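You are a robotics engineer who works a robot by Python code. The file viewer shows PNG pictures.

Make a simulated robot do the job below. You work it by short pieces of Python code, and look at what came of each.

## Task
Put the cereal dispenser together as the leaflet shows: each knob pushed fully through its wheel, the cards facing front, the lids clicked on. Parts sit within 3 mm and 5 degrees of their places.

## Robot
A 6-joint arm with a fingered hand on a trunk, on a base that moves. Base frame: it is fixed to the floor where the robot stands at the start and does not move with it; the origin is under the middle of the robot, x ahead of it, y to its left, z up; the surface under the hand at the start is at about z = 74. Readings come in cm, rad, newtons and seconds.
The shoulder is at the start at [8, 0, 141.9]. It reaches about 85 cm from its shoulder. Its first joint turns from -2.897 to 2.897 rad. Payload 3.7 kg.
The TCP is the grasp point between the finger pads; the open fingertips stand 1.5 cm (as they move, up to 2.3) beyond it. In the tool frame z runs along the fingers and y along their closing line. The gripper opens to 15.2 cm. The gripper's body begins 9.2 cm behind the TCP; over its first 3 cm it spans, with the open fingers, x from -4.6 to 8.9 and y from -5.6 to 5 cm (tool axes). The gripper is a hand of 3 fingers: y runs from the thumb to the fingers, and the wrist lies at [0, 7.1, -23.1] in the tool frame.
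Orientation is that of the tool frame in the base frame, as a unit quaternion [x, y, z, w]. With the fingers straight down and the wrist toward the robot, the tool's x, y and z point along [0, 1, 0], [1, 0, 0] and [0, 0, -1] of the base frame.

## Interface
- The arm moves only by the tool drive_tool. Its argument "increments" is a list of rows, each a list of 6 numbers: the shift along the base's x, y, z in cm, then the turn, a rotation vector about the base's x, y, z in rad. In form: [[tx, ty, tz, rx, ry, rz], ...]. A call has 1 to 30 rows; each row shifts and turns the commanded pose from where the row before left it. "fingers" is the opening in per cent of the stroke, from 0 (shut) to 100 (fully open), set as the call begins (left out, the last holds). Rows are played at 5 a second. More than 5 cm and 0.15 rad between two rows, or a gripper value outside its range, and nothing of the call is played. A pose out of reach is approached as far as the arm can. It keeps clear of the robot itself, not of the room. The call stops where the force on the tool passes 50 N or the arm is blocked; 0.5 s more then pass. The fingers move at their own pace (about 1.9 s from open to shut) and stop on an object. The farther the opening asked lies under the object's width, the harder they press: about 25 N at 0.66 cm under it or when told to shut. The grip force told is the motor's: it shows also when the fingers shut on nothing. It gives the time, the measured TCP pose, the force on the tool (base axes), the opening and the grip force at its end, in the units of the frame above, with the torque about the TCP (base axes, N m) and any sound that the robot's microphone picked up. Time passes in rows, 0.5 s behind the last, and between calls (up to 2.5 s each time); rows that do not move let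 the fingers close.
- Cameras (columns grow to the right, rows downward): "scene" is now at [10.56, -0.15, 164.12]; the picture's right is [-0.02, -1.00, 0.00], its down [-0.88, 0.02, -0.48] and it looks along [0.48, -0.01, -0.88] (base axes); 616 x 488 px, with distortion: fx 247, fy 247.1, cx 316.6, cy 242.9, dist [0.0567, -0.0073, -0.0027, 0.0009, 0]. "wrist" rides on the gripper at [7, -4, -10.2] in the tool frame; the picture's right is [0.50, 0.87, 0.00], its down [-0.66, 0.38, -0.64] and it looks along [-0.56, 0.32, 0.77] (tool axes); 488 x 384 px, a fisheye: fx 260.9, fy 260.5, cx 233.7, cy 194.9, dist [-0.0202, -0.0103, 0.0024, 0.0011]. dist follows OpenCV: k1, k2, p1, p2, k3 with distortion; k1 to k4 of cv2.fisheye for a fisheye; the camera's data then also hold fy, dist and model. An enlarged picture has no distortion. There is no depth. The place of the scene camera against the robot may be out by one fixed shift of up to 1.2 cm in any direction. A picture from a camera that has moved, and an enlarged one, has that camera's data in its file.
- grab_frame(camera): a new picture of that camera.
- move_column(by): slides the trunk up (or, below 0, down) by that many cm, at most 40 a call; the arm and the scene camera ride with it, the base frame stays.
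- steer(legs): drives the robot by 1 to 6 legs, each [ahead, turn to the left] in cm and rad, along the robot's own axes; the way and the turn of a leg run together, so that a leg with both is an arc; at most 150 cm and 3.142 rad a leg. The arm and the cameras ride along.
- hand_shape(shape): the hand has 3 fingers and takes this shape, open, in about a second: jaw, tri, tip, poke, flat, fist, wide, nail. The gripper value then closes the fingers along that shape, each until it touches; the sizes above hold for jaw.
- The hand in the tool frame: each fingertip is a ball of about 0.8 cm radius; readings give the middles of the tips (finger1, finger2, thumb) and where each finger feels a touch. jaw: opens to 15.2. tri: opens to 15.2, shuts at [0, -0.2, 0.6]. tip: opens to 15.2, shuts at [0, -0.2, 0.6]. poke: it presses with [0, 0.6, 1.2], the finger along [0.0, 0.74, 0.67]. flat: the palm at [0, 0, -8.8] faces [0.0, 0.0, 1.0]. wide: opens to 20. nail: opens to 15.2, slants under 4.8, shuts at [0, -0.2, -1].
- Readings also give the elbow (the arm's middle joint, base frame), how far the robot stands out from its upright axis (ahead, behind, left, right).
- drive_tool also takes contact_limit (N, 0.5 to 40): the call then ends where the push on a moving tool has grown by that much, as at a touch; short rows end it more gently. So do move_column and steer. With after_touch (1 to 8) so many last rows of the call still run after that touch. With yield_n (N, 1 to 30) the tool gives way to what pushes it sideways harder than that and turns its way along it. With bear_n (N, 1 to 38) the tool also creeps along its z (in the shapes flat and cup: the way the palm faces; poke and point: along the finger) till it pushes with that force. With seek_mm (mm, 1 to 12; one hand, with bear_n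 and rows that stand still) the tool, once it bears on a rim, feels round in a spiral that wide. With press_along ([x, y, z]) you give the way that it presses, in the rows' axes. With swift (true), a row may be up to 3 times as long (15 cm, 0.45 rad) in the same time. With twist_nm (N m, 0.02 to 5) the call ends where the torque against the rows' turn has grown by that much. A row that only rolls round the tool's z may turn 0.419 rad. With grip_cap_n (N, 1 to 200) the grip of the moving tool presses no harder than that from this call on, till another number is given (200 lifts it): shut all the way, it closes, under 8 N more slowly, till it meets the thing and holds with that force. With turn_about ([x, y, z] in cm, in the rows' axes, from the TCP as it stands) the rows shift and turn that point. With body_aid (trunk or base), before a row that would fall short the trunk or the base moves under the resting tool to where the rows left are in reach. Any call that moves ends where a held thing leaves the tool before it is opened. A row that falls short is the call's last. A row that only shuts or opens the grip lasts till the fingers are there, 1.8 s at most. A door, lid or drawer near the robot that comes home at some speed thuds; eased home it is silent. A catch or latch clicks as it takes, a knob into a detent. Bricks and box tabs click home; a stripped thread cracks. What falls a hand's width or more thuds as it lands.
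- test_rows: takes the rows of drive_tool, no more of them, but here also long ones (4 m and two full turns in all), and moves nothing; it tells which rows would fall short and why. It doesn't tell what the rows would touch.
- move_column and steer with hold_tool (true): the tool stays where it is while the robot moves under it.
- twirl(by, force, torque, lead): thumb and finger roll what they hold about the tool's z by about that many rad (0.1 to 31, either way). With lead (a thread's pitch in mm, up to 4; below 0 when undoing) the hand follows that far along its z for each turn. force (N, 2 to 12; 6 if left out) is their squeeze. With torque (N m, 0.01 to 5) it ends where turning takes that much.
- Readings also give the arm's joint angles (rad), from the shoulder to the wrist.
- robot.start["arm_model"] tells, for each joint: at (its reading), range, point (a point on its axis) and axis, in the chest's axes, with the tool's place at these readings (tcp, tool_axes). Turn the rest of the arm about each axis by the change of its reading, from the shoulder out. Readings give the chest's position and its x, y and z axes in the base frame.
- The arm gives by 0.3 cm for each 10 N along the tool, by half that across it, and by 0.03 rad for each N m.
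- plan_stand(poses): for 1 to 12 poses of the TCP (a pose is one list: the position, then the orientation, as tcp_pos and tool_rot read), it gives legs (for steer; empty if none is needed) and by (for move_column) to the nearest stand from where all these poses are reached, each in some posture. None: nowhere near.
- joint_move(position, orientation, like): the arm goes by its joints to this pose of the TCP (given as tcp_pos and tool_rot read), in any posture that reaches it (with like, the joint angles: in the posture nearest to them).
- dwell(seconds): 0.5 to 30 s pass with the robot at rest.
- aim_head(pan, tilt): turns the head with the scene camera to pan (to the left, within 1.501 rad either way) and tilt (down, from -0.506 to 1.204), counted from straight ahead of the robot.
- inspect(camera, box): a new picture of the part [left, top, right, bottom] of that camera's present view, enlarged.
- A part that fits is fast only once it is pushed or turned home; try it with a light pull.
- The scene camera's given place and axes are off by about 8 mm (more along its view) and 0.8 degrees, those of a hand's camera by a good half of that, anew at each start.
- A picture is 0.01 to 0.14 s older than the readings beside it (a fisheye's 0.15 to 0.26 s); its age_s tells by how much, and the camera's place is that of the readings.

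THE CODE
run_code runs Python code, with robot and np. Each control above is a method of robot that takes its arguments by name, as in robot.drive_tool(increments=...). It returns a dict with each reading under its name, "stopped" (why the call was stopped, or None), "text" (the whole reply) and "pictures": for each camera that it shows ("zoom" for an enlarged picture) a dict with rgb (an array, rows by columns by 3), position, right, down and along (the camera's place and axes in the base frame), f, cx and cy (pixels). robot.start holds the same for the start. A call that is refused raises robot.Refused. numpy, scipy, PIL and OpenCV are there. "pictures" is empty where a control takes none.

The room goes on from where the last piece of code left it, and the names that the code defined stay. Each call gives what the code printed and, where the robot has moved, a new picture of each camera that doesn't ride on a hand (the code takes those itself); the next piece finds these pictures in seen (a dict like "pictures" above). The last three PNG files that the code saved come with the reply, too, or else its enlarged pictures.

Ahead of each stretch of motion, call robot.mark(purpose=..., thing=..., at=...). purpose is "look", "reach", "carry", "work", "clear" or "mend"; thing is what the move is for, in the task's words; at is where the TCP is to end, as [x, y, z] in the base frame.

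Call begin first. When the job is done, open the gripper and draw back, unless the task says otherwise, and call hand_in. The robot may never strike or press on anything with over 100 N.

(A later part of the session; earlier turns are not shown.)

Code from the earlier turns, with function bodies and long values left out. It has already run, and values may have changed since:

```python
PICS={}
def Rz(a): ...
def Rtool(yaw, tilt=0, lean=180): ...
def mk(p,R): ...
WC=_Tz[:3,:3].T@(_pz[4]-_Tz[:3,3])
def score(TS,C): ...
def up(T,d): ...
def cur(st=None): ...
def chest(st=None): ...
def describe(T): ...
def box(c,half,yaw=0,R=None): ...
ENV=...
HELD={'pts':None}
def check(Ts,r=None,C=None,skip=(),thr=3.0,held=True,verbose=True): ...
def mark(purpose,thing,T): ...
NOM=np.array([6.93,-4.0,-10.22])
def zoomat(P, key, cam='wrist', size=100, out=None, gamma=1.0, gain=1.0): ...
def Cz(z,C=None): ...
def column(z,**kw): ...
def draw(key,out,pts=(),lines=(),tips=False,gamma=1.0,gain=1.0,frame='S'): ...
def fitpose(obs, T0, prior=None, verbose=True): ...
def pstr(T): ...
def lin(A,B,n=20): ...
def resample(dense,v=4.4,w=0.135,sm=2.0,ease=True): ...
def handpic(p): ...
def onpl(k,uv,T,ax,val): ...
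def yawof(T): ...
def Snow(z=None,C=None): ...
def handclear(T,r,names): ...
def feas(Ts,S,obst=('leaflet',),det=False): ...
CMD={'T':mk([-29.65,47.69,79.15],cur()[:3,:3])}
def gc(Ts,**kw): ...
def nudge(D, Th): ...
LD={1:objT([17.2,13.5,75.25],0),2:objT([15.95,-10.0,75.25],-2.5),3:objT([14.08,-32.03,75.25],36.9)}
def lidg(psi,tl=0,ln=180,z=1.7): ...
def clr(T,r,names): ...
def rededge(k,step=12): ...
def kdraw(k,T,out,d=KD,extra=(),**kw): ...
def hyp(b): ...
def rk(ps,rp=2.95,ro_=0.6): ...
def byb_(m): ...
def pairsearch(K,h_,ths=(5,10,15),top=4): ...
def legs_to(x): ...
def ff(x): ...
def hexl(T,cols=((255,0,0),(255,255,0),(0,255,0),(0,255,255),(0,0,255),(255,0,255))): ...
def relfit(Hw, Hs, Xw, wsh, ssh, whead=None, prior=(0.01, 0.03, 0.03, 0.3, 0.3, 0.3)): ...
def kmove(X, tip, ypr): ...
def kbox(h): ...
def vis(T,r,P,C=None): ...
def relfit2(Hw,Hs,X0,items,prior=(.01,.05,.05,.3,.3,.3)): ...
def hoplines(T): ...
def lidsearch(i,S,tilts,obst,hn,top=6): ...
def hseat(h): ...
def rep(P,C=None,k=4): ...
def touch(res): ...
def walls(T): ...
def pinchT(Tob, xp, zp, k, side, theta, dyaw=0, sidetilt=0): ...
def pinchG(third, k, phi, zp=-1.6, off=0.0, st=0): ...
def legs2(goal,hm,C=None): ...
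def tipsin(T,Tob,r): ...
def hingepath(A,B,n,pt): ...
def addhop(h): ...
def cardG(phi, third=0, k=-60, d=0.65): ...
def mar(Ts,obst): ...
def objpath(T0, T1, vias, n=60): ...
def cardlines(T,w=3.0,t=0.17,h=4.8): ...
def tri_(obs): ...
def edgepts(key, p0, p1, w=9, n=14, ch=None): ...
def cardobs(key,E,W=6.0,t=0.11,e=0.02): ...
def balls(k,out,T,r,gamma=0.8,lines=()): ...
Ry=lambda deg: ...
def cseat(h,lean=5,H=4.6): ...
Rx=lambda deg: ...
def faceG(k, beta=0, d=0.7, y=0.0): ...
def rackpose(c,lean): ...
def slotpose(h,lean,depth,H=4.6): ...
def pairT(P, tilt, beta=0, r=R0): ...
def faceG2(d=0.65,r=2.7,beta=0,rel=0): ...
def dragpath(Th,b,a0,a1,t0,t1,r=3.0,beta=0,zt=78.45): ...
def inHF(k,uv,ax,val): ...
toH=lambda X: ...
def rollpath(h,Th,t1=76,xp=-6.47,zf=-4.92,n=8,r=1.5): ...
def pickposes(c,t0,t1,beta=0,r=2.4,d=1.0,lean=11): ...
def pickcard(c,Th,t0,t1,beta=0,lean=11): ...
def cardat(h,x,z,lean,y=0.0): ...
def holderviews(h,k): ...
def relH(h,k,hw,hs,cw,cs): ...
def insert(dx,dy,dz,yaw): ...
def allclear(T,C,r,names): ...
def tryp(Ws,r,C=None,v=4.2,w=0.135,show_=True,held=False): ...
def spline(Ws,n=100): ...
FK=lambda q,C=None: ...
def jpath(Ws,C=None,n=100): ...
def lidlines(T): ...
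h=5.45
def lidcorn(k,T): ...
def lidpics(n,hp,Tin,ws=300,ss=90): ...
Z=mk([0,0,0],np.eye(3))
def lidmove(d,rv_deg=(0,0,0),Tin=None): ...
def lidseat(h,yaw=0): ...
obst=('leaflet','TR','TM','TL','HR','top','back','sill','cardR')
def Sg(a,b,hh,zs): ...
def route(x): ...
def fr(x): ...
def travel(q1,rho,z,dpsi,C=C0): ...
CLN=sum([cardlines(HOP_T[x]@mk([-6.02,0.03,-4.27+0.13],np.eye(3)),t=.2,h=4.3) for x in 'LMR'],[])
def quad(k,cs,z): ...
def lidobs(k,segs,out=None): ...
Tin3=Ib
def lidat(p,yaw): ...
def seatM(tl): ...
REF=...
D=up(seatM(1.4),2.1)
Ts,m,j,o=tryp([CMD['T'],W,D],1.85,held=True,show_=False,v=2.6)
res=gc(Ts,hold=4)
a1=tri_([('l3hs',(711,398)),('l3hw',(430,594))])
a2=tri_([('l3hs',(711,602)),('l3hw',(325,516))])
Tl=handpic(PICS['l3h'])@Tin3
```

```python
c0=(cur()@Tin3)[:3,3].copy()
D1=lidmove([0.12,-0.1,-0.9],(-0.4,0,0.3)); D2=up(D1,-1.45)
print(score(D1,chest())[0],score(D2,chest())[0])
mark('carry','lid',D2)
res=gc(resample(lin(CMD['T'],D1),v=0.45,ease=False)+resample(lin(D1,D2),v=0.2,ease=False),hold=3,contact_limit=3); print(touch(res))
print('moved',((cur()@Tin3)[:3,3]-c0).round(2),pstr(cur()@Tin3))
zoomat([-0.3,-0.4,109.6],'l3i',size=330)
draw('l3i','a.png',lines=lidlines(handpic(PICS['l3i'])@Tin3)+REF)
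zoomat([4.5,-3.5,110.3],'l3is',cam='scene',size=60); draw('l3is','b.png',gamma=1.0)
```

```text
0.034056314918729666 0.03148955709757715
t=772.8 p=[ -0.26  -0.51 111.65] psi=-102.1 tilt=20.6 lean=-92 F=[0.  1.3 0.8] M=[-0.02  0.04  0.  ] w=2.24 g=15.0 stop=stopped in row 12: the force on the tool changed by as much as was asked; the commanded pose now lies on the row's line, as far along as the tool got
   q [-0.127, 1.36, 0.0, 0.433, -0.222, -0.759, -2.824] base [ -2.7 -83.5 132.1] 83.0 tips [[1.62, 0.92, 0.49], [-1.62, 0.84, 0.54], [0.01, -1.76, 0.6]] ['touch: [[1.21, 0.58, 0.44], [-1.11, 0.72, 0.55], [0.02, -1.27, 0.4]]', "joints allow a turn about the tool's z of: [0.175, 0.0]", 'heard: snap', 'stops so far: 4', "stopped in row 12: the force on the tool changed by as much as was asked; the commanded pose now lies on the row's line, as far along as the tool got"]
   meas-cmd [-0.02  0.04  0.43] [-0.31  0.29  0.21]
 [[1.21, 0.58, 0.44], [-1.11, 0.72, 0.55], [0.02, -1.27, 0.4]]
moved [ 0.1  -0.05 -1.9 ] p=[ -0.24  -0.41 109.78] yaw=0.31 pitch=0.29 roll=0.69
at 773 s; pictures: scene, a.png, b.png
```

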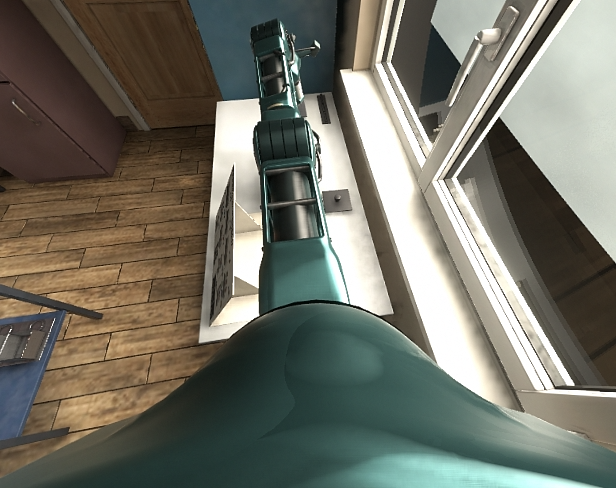

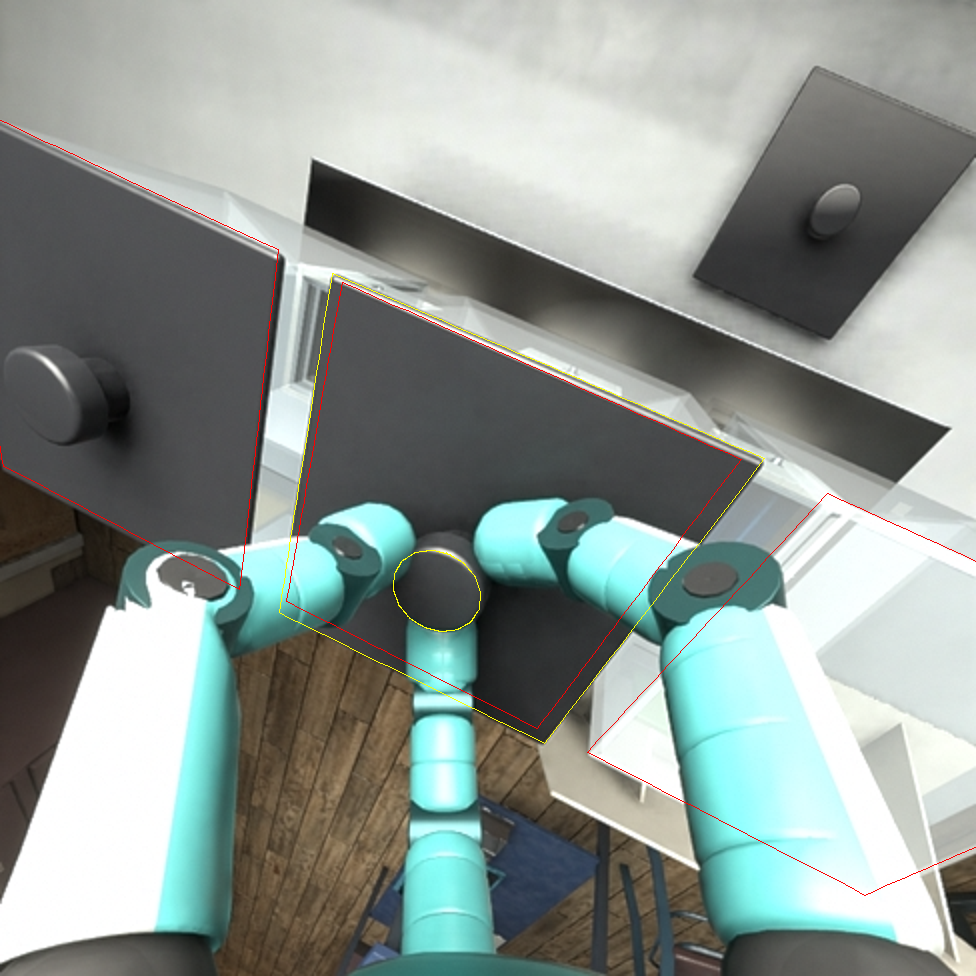

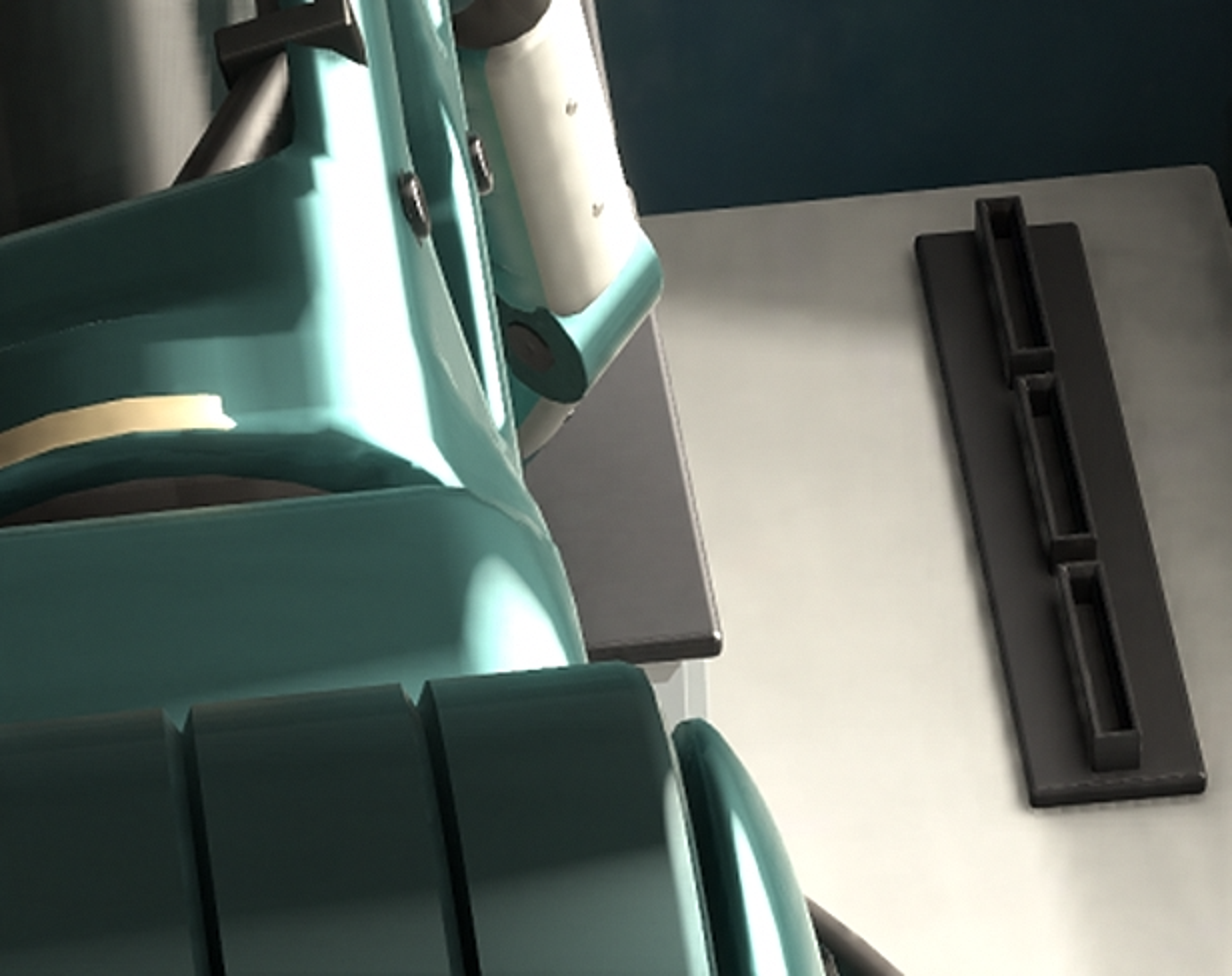

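```python
Tseat=cur().copy(); CMD['T']=Tseat
mark('work','lid',Tseat)
res=gc([up(Tseat,-0.1*i) for i in range(1,5)],hold=2,contact_limit=8); print(pstr(cur()@Tin3))
res=gc([up(Tseat,-0.2),up(Tseat,0.0),up(Tseat,0.08),up(Tseat,0.14)],hold=4); print(touch(res), pstr(cur()@Tin3))
```

```text
t=774.5 p=[ -0.27  -0.47 111.6 ] psi=-102.3 tilt=20.8 lean=-93 F=[0.2 1.1 4.3] M=[0.01 0.02 0.04] w=2.25 g=15.5 stop=None
   q [-0.127, 1.361, 0.0, 0.421, -0.225, -0.745, -2.819] base [ -2.7 -83.6 132.1] 83.0 tips [[1.62, 0.92, 0.49], [-1.62, 0.84, 0.54], [0.01, -1.76, 0.6]] ['mean force: [0.13, 0.09, 4.06]', 'touch: [[1.07, 0.64, 0.4], [-1.08, 0.7, 0.5], [0.01, -1.3, 0.33]]', "joints allow a turn about the tool's z of: [0.175, 0.0]", 'stops so far: 4']
   meas-cmd [-0.    0.04  0.35] [ 0.23 -0.2  -0.15]
p=[ -0.23  -0.36 109.73] yaw=0.17 pitch=0.10 roll=0.92
t=776.6 p=[ -0.28  -0.46 111.68] psi=-102.1 tilt=20.4 lean=-92 F=[-0.9 -0.7 -3.5] M=[-0.06  0.05  0.03] w=2.23 g=14.6 stop=None
   q [-0.127, 1.365, 0.0, 0.424, -0.222, -0.756, -2.822] base [ -2.4 -83.4 132.1] 83.0 tips [[1.62, 0.92, 0.49], [-1.6, 0.91, 0.54], [0.01, -1.76, 0.6]] ['mean force: [0.01, -0.01, -2.18]', 'touch: [[1.22, 0.61, 0.5], [-1.09, 0.74, 0.57], [0.0, -1.22, 0.35]]', "joints allow a turn about the tool's z of: [0.175, 0.0]", 'stops so far: 4']
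   meas-cmd [-0.01  0.05 -0.11] [-0.13 -0.01  0.03]
 [[1.22, 0.61, 0.5], [-1.09, 0.74, 0.57], [0.0, -1.22, 0.35]] p=[ -0.25  -0.37 109.81] yaw=0.34 pitch=0.29 roll=0.56
at 777 s; pictures: scene
```

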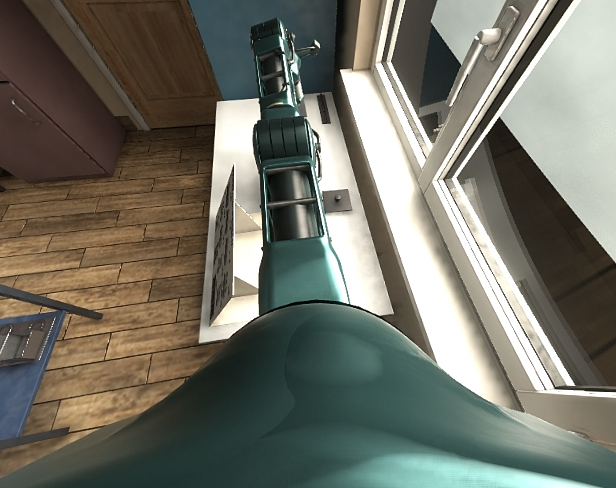

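```python
HELD['pts']=None
ENV['lidM']=box([-0.26,-0.42,109.45],[5.45,5.45,0.2]); ENV['lidMk']=box([-0.26,-0.42,110.75],[1.25,1.25,1.15])
ZS_=np.arange(104,134,2.); SS=Snow(ZS_)
hobs=['TR','TM','HR','HM','top','back','sill','wall']
for tl in (10,14,17,20):
  best=[]
  for ln in range(230,320,10):
    for ps in range(190,252,5):
        Tp=mk(LD[2][:3,3],np.eye(3))@lidg(ps,tl,ln,1.45); Gl=np.linalg.inv(LD[2])@Tp; Tq=lidseat('R')@Gl
        hc=handclear(Tp,2.5,hobs)
        if hc<1.0: continue
        m1,c1,q1_=feas([Tp,up(Tp,5),up(Tp,20)],SS,obst=obst,det=True)
        m2,c2,q2_=feas([Tq,up(Tq,3)],SS,obst=obst,det=True)
        s=np.where((q1_[:,6]<0)&(q2_[:,6]<0),np.minimum(np.minimum(m1,c1/15),np.minimum(m2,c2/15)),-9); jj=s.argmax()
        tp=[t[2] for t in tipsin(Tp,LD[2],1.85)]
        best.append((round(float(min(s[jj],hc/14)),3),ln,ps,float(ZS_[jj]),round(float(m1[jj]),2),round(float(c1[jj]),1),round(float(m2[jj]),2),round(float(hc),1),round(float(max(tp)-min(tp)),2)))
  print(tl); [print('   ',b) for b in sorted(best,reverse=True)[:5]]
```

```text
10
    (0.083, 280, 230, 112.0, 0.25, 2.5, 0.22, 1.2, 0.53)
    (0.082, 290, 225, 112.0, 0.19, 2.6, 0.15, 1.2, 0.5)
    (0.078, 280, 235, 112.0, 0.23, 3.1, 0.26, 1.1, 0.54)
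    (0.077, 300, 220, 114.0, 0.08, 2.7, 0.16, 1.1, 0.55)
    (0.076, 280, 240, 116.0, 0.15, 3.7, 0.26, 1.1, 0.55)
14
    (0.098, 300, 210, 112.0, 0.16, 2.9, 0.12, 1.4, 0.78)
    (0.095, 280, 225, 110.0, 0.39, 2.7, 0.25, 1.3, 0.71)
    (0.085, 280, 230, 110.0, 0.31, 3.3, 0.26, 1.2, 0.73)
    (0.083, 290, 215, 112.0, 0.25, 2.5, 0.21, 1.2, 0.75)
    (0.081, 290, 220, 112.0, 0.28, 3.0, 0.22, 1.1, 0.73)
17
    (0.115, 300, 200, 112.0, 0.15, 3.0, 0.11, 1.6, 0.92)
    (0.109, 300, 205, 112.0, 0.2, 3.3, 0.15, 1.5, 0.93)
    (0.106, 280, 220, 108.0, 0.48, 2.9, 0.23, 1.5, 0.81)
    (0.102, 290, 210, 110.0, 0.34, 2.7, 0.18, 1.4, 0.92)
    (0.09, 280, 225, 108.0, 0.4, 3.4, 0.25, 1.3, 0.85)
20
    (0.126, 290, 205, 108.0, 0.39, 3.1, 0.16, 1.8, 1.09)
    (0.123, 300, 200, 110.0, 0.27, 3.8, 0.12, 1.8, 1.07)
    (0.12, 280, 215, 106.0, 0.45, 3.1, 0.22, 1.7, 0.99)
    (0.103, 290, 210, 108.0, 0.44, 3.5, 0.18, 1.4, 1.07)
    (0.1, 280, 220, 120.0, 0.24, 3.6, 0.24, 1.4, 0.95)
at 777 s; pictures: none, as the robot has not moved
```

```python
Tp2=mk(LD[2][:3,3],np.eye(3))@lidg(228,16,280,1.42); G2=np.linalg.inv(LD[2])@Tp2
print(tipsin(Tp2,LD[2],1.85),clr(Tp2,2.6,hobs))
for z in (110,114,116,118,120,122): print(z,[round(score(up(Tp2,d),Cz(z))[0],2) for d in (0,5,15,25)],allclear(Tp2,Cz(z),2.6,['TR','HR','leaflet']))
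Tq2=lidseat('R')@G2
for z in (116,124,132,138): print(z,[round(score(up(Tq2,d),Cz(z))[0],2) for d in (0,3,6)],score(Tq2,Cz(z))[1].round(2))
A=up(Tseat,0.03)
dz=chest()[2,3]-116
Pa=up(Tp2,4.5+dz); Pa[0,3]+=0.5
Rel=[A,up(A,0.3),up(A,1.1),up(A,2.4)]
Ws=[Rel[-1],mk(A[:3,3]+[3,-2.5,5.3],Rtool(254,20.5,269)),mk([13.5,-8.5,114.5],Rtool(238,17.5,277)),mk([16.2,-10.3,106],Rtool(230,16,280)),Pa]
Tsw,m,j,o=tryp(Ws,2.6,v=3.6)
check(Rel+Tsw,r=2.6,thr=6)
check([up(Pa,-d) for d in np.linspace(0,dz,9)],C=[up(chest(),-d) for d in np.linspace(0,dz,9)],r=2.6,thr=6)
```

```text
[array([ 0.61, -1.67,  0.92]), array([-1.82,  0.3 ,  1.61]), array([1.2 , 1.37, 1.73])] {'back': (1.24, 'fing1', 5), 'sill': (1.18, 'cam', 6)}
110 [np.float64(0.45), np.float64(0.42), np.float64(0.37), np.float64(0.34)] (2.24, 'TR', 'wrist')
114 [np.float64(0.37), np.float64(0.44), np.float64(0.38), np.float64(0.35)] (2.24, 'TR', 'wrist')
116 [np.float64(0.31), np.float64(0.44), np.float64(0.39), np.float64(0.36)] (2.24, 'TR', 'wrist')
118 [np.float64(0.24), np.float64(0.39), np.float64(0.4), np.float64(0.36)] (2.24, 'TR', 'wrist')
120 [np.float64(0.17), np.float64(0.34), np.float64(0.42), np.float64(0.37)] (2.24, 'TR', 'wrist')
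122 [np.float64(0.1), np.float64(0.28), np.float64(0.43), np.float64(0.38)] (2.24, 'TR', 'wrist')
116 [np.float64(0.26), np.float64(0.25), np.float64(0.25)] [-0.17  1.36  0.    1.22 -0.43 -1.75 -2.57]
124 [np.float64(0.32), np.float64(0.29), np.float64(0.27)] [-0.17  1.16  0.    1.35 -0.43 -1.69 -2.54]
132 [np.float64(0.44), np.float64(0.39), np.float64(0.35)] [-0.17  0.99  0.    1.39 -0.43 -1.57 -2.48]
138 [np.float64(0.56), np.float64(0.49), np.float64(0.44)] [-0.17  0.88  0.    1.37 -0.43 -1.45 -2.43]
n=12 min margin 0.12 at 0 q=[-0.117  1.333  0.     0.643 -0.192 -0.94  -2.855] maxjump 0.19 end q=[ 0.129  0.907  0.     0.99  -0.255 -1.038 -2.546] clear: {'lidMk': (1.94, 'fing1', 0)}
   p=[  0.77  -1.5  115.46] psi=-103.6 tilt=20.6 lean=-92 0.12 [-0.12  1.33  0.    0.64 -0.19 -0.94 -2.85]
   p=[  5.92  -4.81 117.49] psi=-110.2 tilt=19.8 lean=-89 0.15 [-0.03  1.25  0.    0.94 -0.16 -1.17 -2.85]
   p=[ 11.66  -7.61 115.9 ] psi=-118.8 tilt=18.1 lean=-85 0.22 [ 0.06  1.19  0.    1.05 -0.15 -1.27 -2.79]
   p=[ 15.46  -9.59 111.06] psi=-126.6 tilt=16.6 lean=-81 0.3 [ 0.13  1.1   0.    1.07 -0.17 -1.27 -2.7 ]
   p=[ 16.22 -10.43 104.55] psi=-130.5 tilt=15.9 lean=-80 0.38 [ 0.14  1.    0.    1.05 -0.22 -1.18 -2.62]
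   p=[ 15.96 -10.82  98.93] psi=-131.8 tilt=16.0 lean=-80 0.44 [ 0.13  0.92  0.    1.   -0.25 -1.06 -2.56]
   p=[ 15.88 -10.88  97.94] psi=-132.0 tilt=16.0 lean=-80 0.42 [ 0.13  0.91  0.    0.99 -0.26 -1.04 -2.55]
n=16 min margin 0.03 at 0 q=[-0.132  1.359  0.     0.439 -0.223 -0.763 -2.821] maxjump 0.20 end q=[ 0.129  0.907  0.     0.99  -0.255 -1.038 -2.546] clear: {'TM': (0.3, 'fing0', 0), 'TR': (3.73, 'fing0', 0), 'TL': (4.51, 'fing2', 0), 'cardM': (5.72, 'fing1', 0), 'lidL': (4.25, 'fing2', 0), 'lidM': (0.08, 'fing0', 0), 'lidMk': (-0.08, 'fing0', 2)}
n=9 min margin 0.42 at 2 q=[ 0.129  0.907  0.     0.99  -0.255 -1.038 -2.546] maxjump 0.00 end q=[ 0.129  0.907  0.     0.99  -0.255 -1.038 -2.546] clear: {'TR': (2.67, 'wrist', 8), 'top': (1.74, 'fing1', 8), 'back': (1.74, 'fing1', 8), 'sill': (2.26, 'cam', 8), 'l2k': (2.35, 'fing0', 8), 'table': (5.63, 'fing0', 8), 'l2': (4.41, 'fing0', 8)}
at 777 s; pictures: none, as the robot has not moved
```

```python
Tp2=mk(LD[2][:3,3],np.eye(3))@lidg(226,16,280,1.6); G2=np.linalg.inv(LD[2])@Tp2
print(tipsin(Tp2,LD[2],1.85),clr(Tp2,2.6,hobs))
Pa=up(Tp2,4.5+dz); Pa[0,3]+=0.2
Ws=[Rel[-1],mk(A[:3,3]+[3,-2.5,5.3],Rtool(254,20.5,269)),mk([13.5,-8.5,114.5],Rtool(237,17.5,277)),mk([16.0,-10.3,106],Rtool(228,16,280)),Pa]
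Tsw,m,j,o=tryp(Ws,2.6,v=3.6,show_=False)
mark('clear','lid',Tsw[1])
res=gc([A])
res=gc([A]+Rel[1:]+Tsw[:2],r=2.7); print(touch(res))
mark('reach','lid',Tp2)
res=gc(Tsw[2:],hold=2)
zoomat([8,-8,98],'l2a',cam='scene',size=230); draw('l2a','a.png',lines=CLN)
zoomat([8,-8,90],'l2aw',size=380); draw('l2aw','b.png',lines=lidlines(LD[2]))
```

```text
[array([ 0.55, -1.69,  1.09]), array([-1.8 ,  0.36,  1.81]), array([1.25, 1.33, 1.9 ])] {'back': (1.29, 'fing1', 5), 'sill': (1.25, 'cam', 6)}
n=12 min margin 0.12 at 0 q=[-0.117  1.334  0.     0.643 -0.192 -0.939 -2.855] maxjump 0.19 end q=[ 0.12   0.91   0.     0.992 -0.283 -1.058 -2.501] clear: {'lidMk': (1.93, 'fing1', 0)}
t=777.3 p=[ -0.21  -0.48 111.56] psi=-102.1 tilt=20.6 lean=-92 F=[-1.  -0.1 -2.6] M=[-0.03  0.06  0.  ] w=2.23 g=15.9 stop=None
   q [-0.127, 1.37, 0.0, 0.412, -0.223, -0.749, -2.82] base [ -2.4 -83.4 132.1] 83.0 tips [[1.62, 0.92, 0.49], [-1.6, 0.91, 0.54], [0.01, -1.76, 0.6]] ['touch: [[1.19, 0.62, 0.63], [-1.11, 0.69, 0.58], [-0.05, -1.23, 0.47]]', "joints allow a turn about the tool's z of: [0.175, 0.0]", 'stops so far: 4']
   meas-cmd [ 0.05  0.03 -0.12] [-0.02 -0.12  0.01]
t=780.0 p=[  3.06  -3.2  116.94] psi=-106.3 tilt=20.5 lean=-92 F=[-0.7  0.5  0.6] M=[-0.02  0.    0.01] w=3.83 g=0.1 stop=None
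   q [-0.079, 1.281, 0.0, 0.827, -0.173, -1.075, -2.868] base [ -2.6 -83.4 132.2] 83.0 tips [[2.39, 1.4, 0.6], [-2.31, 1.49, 0.63], [-0.01, -2.69, 0.63]] ["joints allow a turn about the tool's z of: [0.524, 0.0]", 'stops so far: 4']
   meas-cmd [ 0.04 -0.   -0.15] [ 0.05 -0.28 -0.02]
no touch
t=782.4 p=[ 15.65 -10.92  98.07] psi=-133.8 tilt=15.9 lean=-80 F=[0.9 0.1 0.6] M=[0.02 0.01 0.  ] w=3.83 g=0.0 stop=None
   q [0.124, 0.911, 0.0, 0.984, -0.283, -1.051, -2.506] base [ -2.5 -83.6 132.2] 83.0 tips [[2.39, 1.4, 0.6], [-2.31, 1.49, 0.63], [-0.01, -2.69, 0.63]] ['mean force: [0.24, 0.42, -0.17]', "joints allow a turn about the tool's z of: [0.698, -0.349]", 'stops so far: 4']
   meas-cmd [ 0.08 -0.04 -0.05] [-0.1  -0.18  0.13]
at 782 s; pictures: scene, a.png, b.png
```

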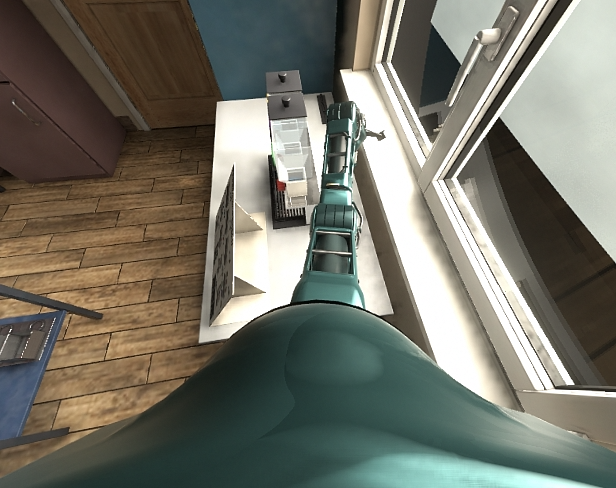

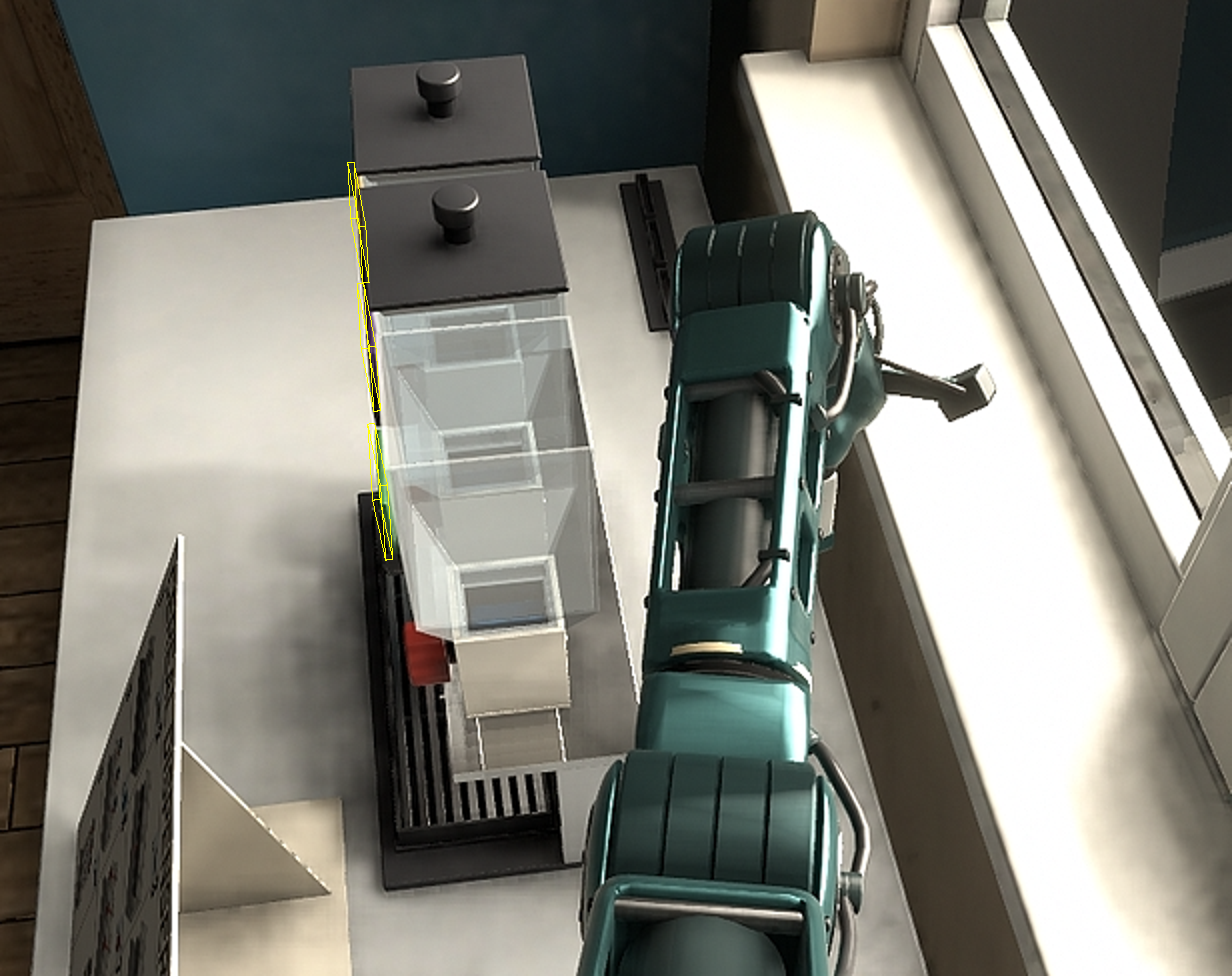

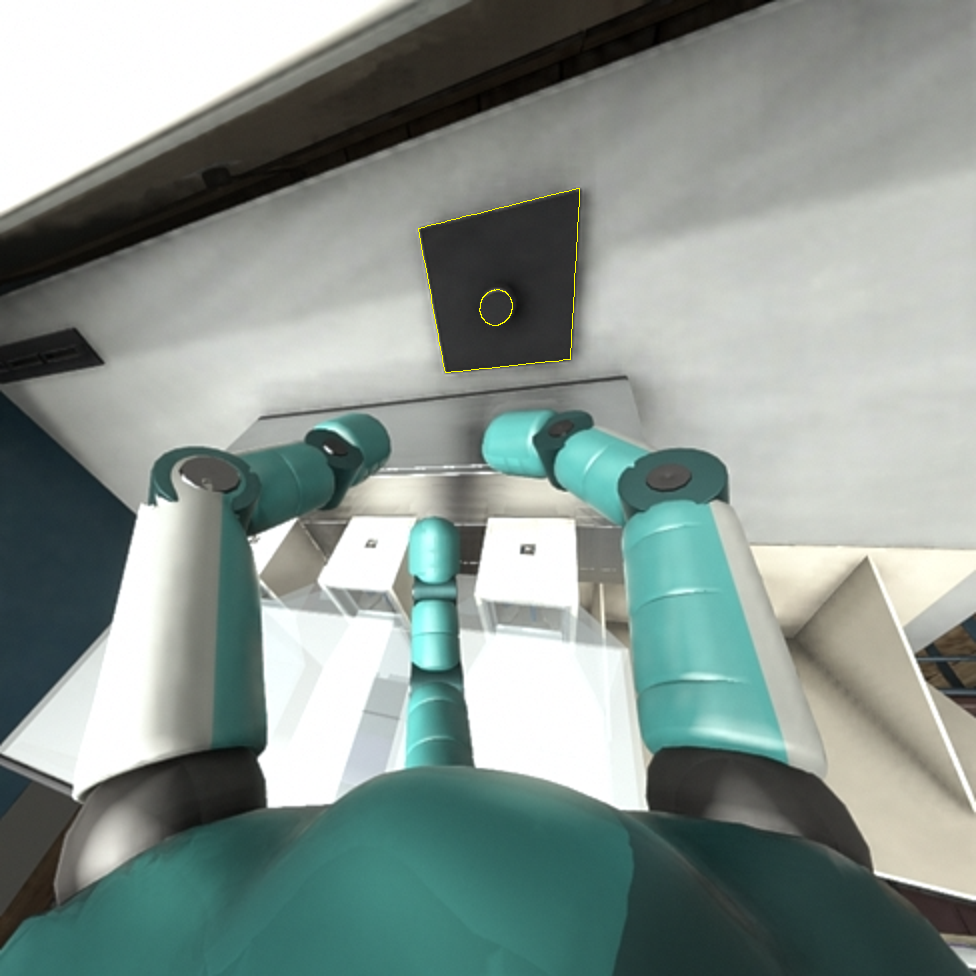

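```python
Tc=cur(); Wp=(Tc@[*WC,1])[:3]; Cp=(Tc@[*NOM,1])[:3]; print(Wp.round(1),Cp.round(1))
print('wrist left',onpl('l2a',(675,265),Z,1,Wp[1]),onpl('l2a',(660,430),Z,1,Wp[1]-10),'hopper',onpl('l2a',(593,447),Z,2,109.3))
print('cam right',onpl('l2a',(997,388),Z,1,Cp[1]),'sill',onpl('l2a',(905,520),Z,2,88.0),onpl('l2a',(743,72),Z,2,88.0))
check([up(Tc,-d) for d in np.linspace(0,dz,9)],C=[up(chest(),-d) for d in np.linspace(0,dz,9)],r=2.7,thr=6)
```

```text
[ 11.8 -22.1 119.1] [ 23.9 -15.5 107. ]
wrist left [  8.32 -22.08 121.14] [  6.08 -32.08 121.37] hopper [  5.08 -18.41 109.3 ]
cam right [ 27.18 -15.47 107.79] sill [28.62 -4.13 88.  ] [28.   53.22 88.  ]
n=9 min margin 0.40 at 3 q=[ 0.123  0.917  0.     0.971 -0.284 -1.045 -2.504] maxjump 0.00 end q=[ 0.123  0.917  0.     0.971 -0.284 -1.045 -2.504] clear: {'TR': (2.21, 'wrist', 8), 'top': (1.51, 'fing1', 8), 'back': (1.51, 'fing1', 8), 'sill': (2.54, 'cam', 8), 'l2k': (2.51, 'fing0', 8), 'table': (5.74, 'fing0', 8), 'l2': (4.52, 'fing0', 8)}
at 782 s; pictures: none, as the robot has not moved
```

```python
mark('reach','lid',Tp2)
z0=chest()[2,3]; res=column(116.2); CMD['T']=up(CMD['T'],chest()[2,3]-z0)
zoomat(LD[2][:3,3]+[0,0,1],'l2b',size=220)
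draw('l2b','a.png',lines=lidlines(LD[2]),tips=True,gamma=0.8)
print(lidcorn('l2b',LD[2]),describe(handpic(PICS['l2b'])),describe(CMD['T']))
zoomat([15,-12,90],'l2bs',cam='scene',size=200); draw('l2bs','b.png')
```

```text
t=784.9 p=[ 15.84 -10.93  82.08] psi=-133.8 tilt=15.9 lean=-80 F=[ 0.5 -0.5 -0.6] M=[-0.01  0.01 -0.05] w=3.83 g=0.0 stop=None
   q [0.124, 0.913, 0.0, 0.984, -0.283, -1.052, -2.508] base [ -2.5 -83.5 116. ] 83.0 tips [[2.39, 1.4, 0.6], [-2.31, 1.49, 0.63], [-0.01, -2.69, 0.63]] ['stops so far: 4']
{(-1, -1): array([724., 774.]), (-1, 1): array([288., 775.]), (1, -1): array([775., 192.]), (1, 1): array([124., 325.])} p=[ 15.54 -11.03  82.14] psi=-133.9 tilt=16.0 lean=-80 p=[ 15.58 -10.88  81.95] psi=-134.0 tilt=16.0 lean=-80
at 785 s; pictures: scene, a.png, b.png
```

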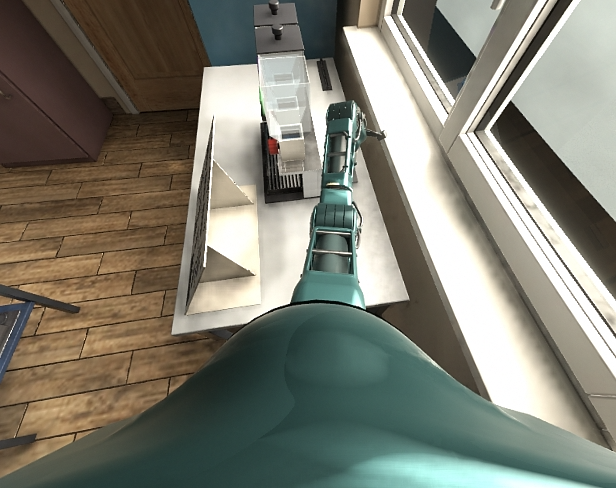

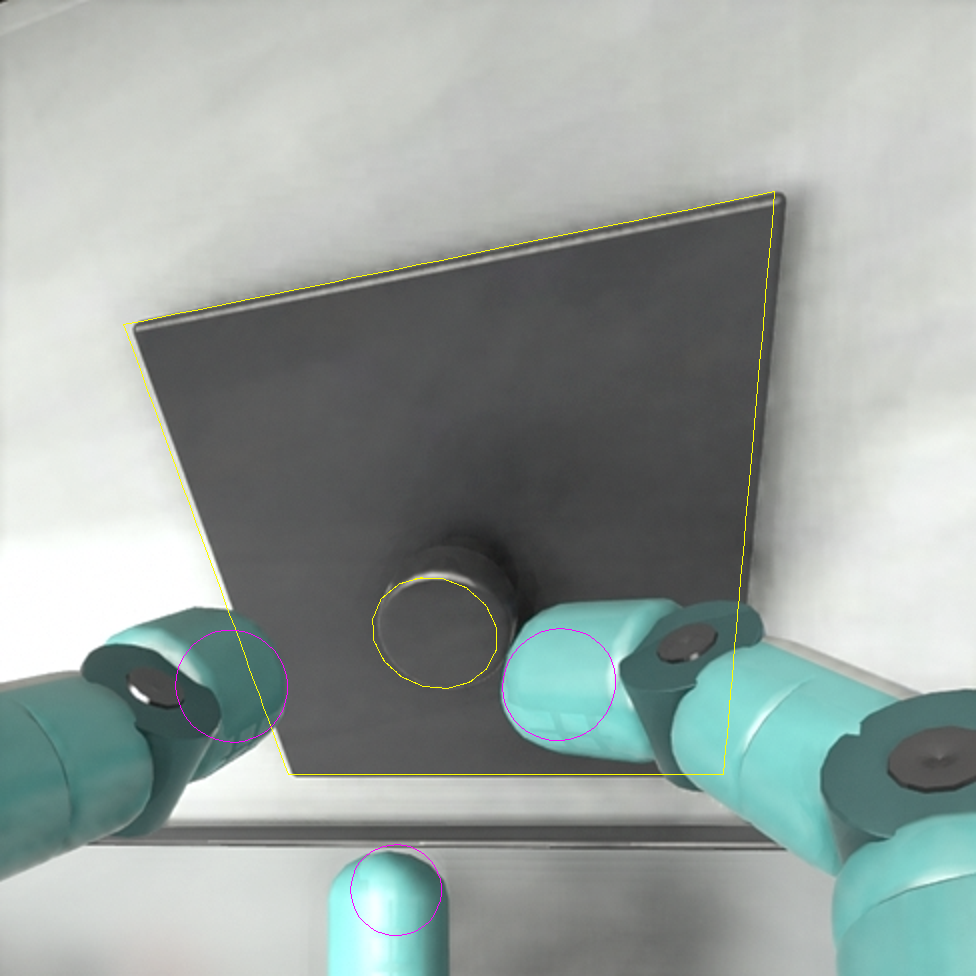

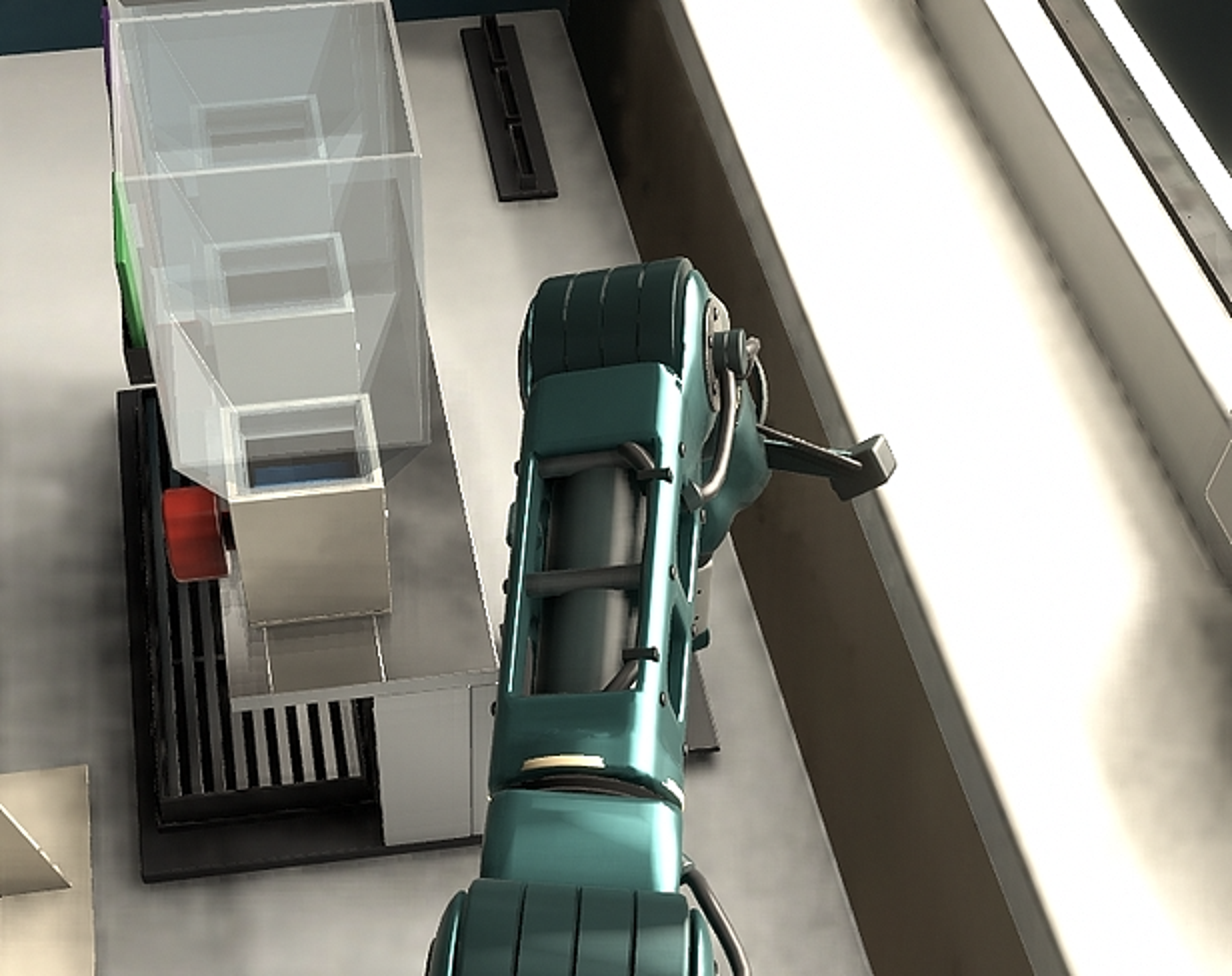

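```python
k='l2b'; Th=handpic(PICS[k])
obs=[(k,np.array([786,190.]),[h,-h,0]),(k,np.array([129,324.]),[h,h,0]),(k,np.array([292,776.]),[-h,h,0]),
     (k,np.array([748,600.]),[[h,-h,0],[-h,-h,0]]),(k,np.array([660,776.]),[[-h,h,0],[-h,-h,0]])]
T2=fitpose(obs,LD[2],prior=[.01,.01,1,3,3,.15])
T2=mk(T2[:3,3],Rz(np.radians(yawof(T2))))
Tg=T2@up(G2,0.14); print(tipsin(Tg,T2,1.85),tipsin(Tg,T2,2.6))
D=nudge(Tg,Th)
Ts=resample(lin(CMD['T'],D),v=1.3)
m,j,o=check(Ts,r=2.6,skip=('l2','l2k'))
assert m>0.03 and j<0.3
mark('reach','lid',D)
res=gc(Ts,hold=3,contact_limit=2.5); print(touch(res))
zoomat(T2[:3,3]+[0,0,1],'l2c',size=280)
draw('l2c','a.png',lines=lidlines(T2),tips=True,gamma=0.8)
print(tipsin(handpic(PICS['l2c']),T2,1.85))
```

```text
fit p=[ 15.35 -10.86  75.36] yaw=-1.81 pitch=0.02 roll=-0.00 res [0.3, 0.1, 0.5, 0.8, 0.1] sd deg [0.44 0.35 0.18] cm [0.02 0.02 0.05]
[array([ 0.55, -1.69,  1.23]), array([-1.8 ,  0.36,  1.95]), array([1.25, 1.33, 2.04])] [array([ 0.77, -2.38,  1.03]), array([-2.53,  0.51,  2.03]), array([1.76, 1.87, 2.16])]
n=5 min margin 0.29 at 4 q=[ 0.119  0.89   0.     0.858 -0.313 -0.915 -2.444] maxjump 0.04 end q=[ 0.119  0.89   0.     0.858 -0.313 -0.915 -2.444] clear: {'top': (1.55, 'fing1', 0), 'back': (1.35, 'fing1', 4), 'sill': (1.17, 'cam', 2), 'TR': (2.05, 'wrist', 4), 'table': (1.31, 'fing0', 4)}
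t=787.5 p=[ 15.42 -10.84  77.55] psi=-134.2 tilt=15.9 lean=-80 F=[ 0.3  0.3 -0.7] M=[-0.    0.04 -0.01] w=3.83 g=0.0 stop=None
   q [0.122, 0.89, 0.0, 0.862, -0.312, -0.916, -2.449] base [ -2.5 -83.5 116. ] 83.0 tips [[2.39, 1.4, 0.6], [-2.31, 1.49, 0.63], [-0.01, -2.69, 0.63]] ['mean force: [-0.1, -0.03, -0.25]', "joints allow a turn about the tool's z of: [0.524, -0.349]", 'stops so far: 4']
   meas-cmd [-0.    0.05  0.07] [-0.04 -0.18 -0.07]
no touch
[array([ 0.7 , -1.55,  1.19]), array([-1.65,  0.51,  1.9 ]), array([1.41, 1.47, 1.99])]
at 788 s; pictures: scene, a.png
```

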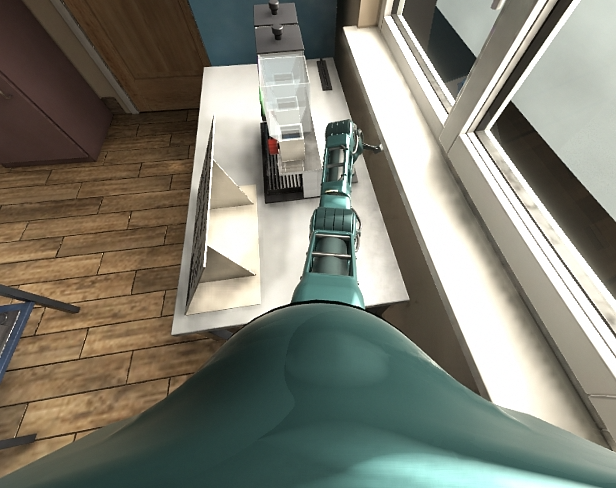

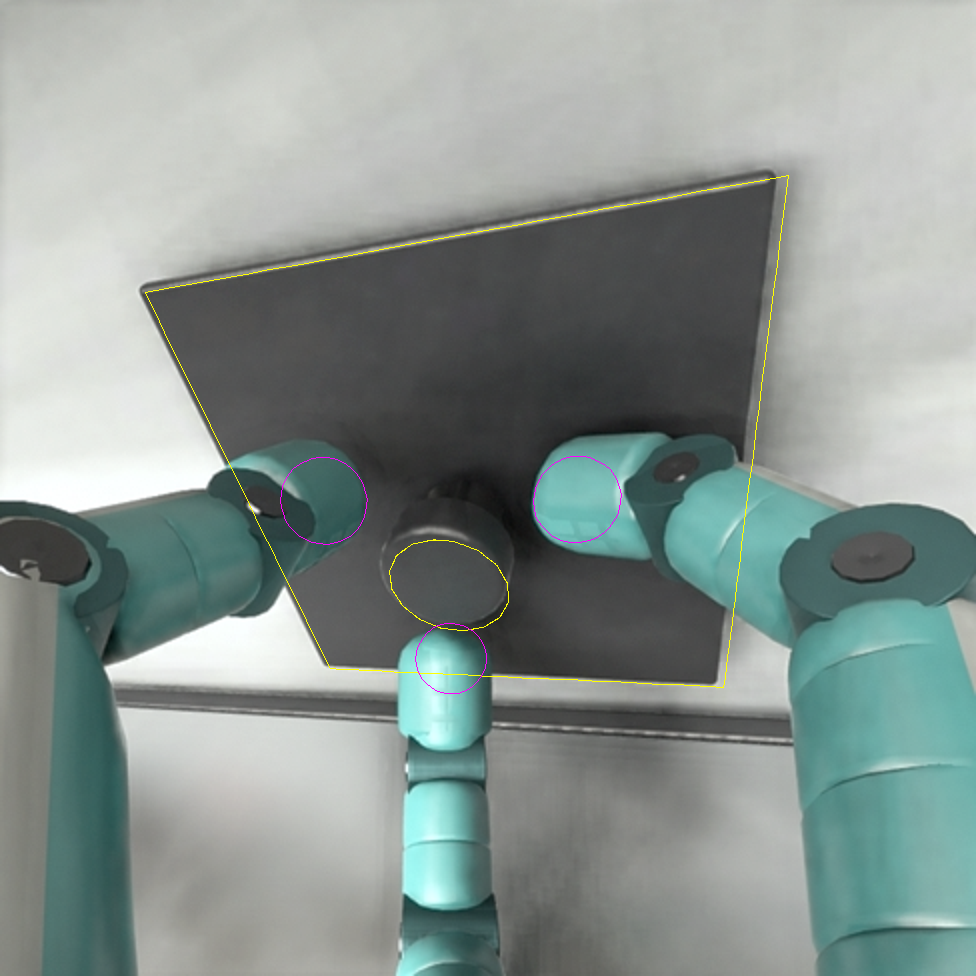

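```python
A=CMD['T']; mark('reach','lid',A)
res=gc([A,up(A,-0.14)],hold=5,fingers=0,grip_cap_n=15); print(touch(res))
assert res['width']>1.8 and '-,' not in touch(res) and ', -]' not in touch(res)
zoomat(T2[:3,3]+[0,0,1],'l2d',size=280)
A=CMD['T']; mark('carry','lid',up(lidseat('R')@G2,2.1))
B=up(A,4.2); B[0,3]+=0.2
res=gc([lin(A,B,7)[i] for i in (1,3,5,7)],hold=3); print(touch(res))
zoomat(T2[:3,3]+[0,0,5.2],'l2e',size=280)
Tin2=np.linalg.inv(handpic(PICS['l2d']))@T2
draw('l2d','a.png',lines=lidlines(T2),gamma=0.8)
draw('l2e','b.png',lines=lidlines(handpic(PICS['l2e'])@Tin2),gamma=0.8)
```

```text
t=789.9 p=[ 15.6  -10.83  77.48] psi=-134.1 tilt=15.9 lean=-80 F=[0.4 0.7 1.4] M=[-0.07 -0.01 -0.03] w=2.08 g=10.3 stop=None
   q [0.122, 0.89, 0.0, 0.859, -0.314, -0.913, -2.449] base [ -2.5 -83.5 116. ] 83.0 tips [[1.62, 0.92, 0.63], [-1.64, 0.97, 0.62], [0.01, -1.81, 0.59]] ['mean force: [0.23, 0.15, 1.33]', 'touch: [[1.14, 0.67, 0.76], [-1.23, 0.56, 0.59], [0.02, -1.21, 0.66]]', "joints allow a turn about the tool's z of: [0.524, -0.349]", 'stops so far: 4']
   meas-cmd [0.17 0.05 0.14] [-0.03 -0.19  0.03]
 [[1.14, 0.67, 0.76], [-1.23, 0.56, 0.59], [0.02, -1.21, 0.66]]
t=791.4 p=[ 15.82 -11.01  81.59] psi=-134.2 tilt=15.9 lean=-80 F=[-0.4  0.7 -0.3] M=[ 0.   -0.04 -0.01] w=2.19 g=15.0 stop=None
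   q [0.127, 0.906, 0.0, 0.981, -0.283, -1.044, -2.501] base [ -2.5 -83.5 116. ] 83.0 tips [[1.53, 0.95, 0.64], [-1.61, 0.91, 0.51], [-0.01, -1.75, 0.48]] ['mean force: [-0.08, -0.07, -0.86]', 'touch: [[1.04, 0.71, 0.81], [-1.16, 0.69, 0.54], [0.03, -1.18, 0.53]]', "joints allow a turn about the tool's z of: [0.698, -0.349]", 'stops so far: 4']
   meas-cmd [ 0.19 -0.13  0.05] [-0.04 -0.18 -0.07]
 [[1.04, 0.71, 0.81], [-1.16, 0.69, 0.54], [0.03, -1.18, 0.53]]
at 791 s; pictures: scene, a.png, b.png
```

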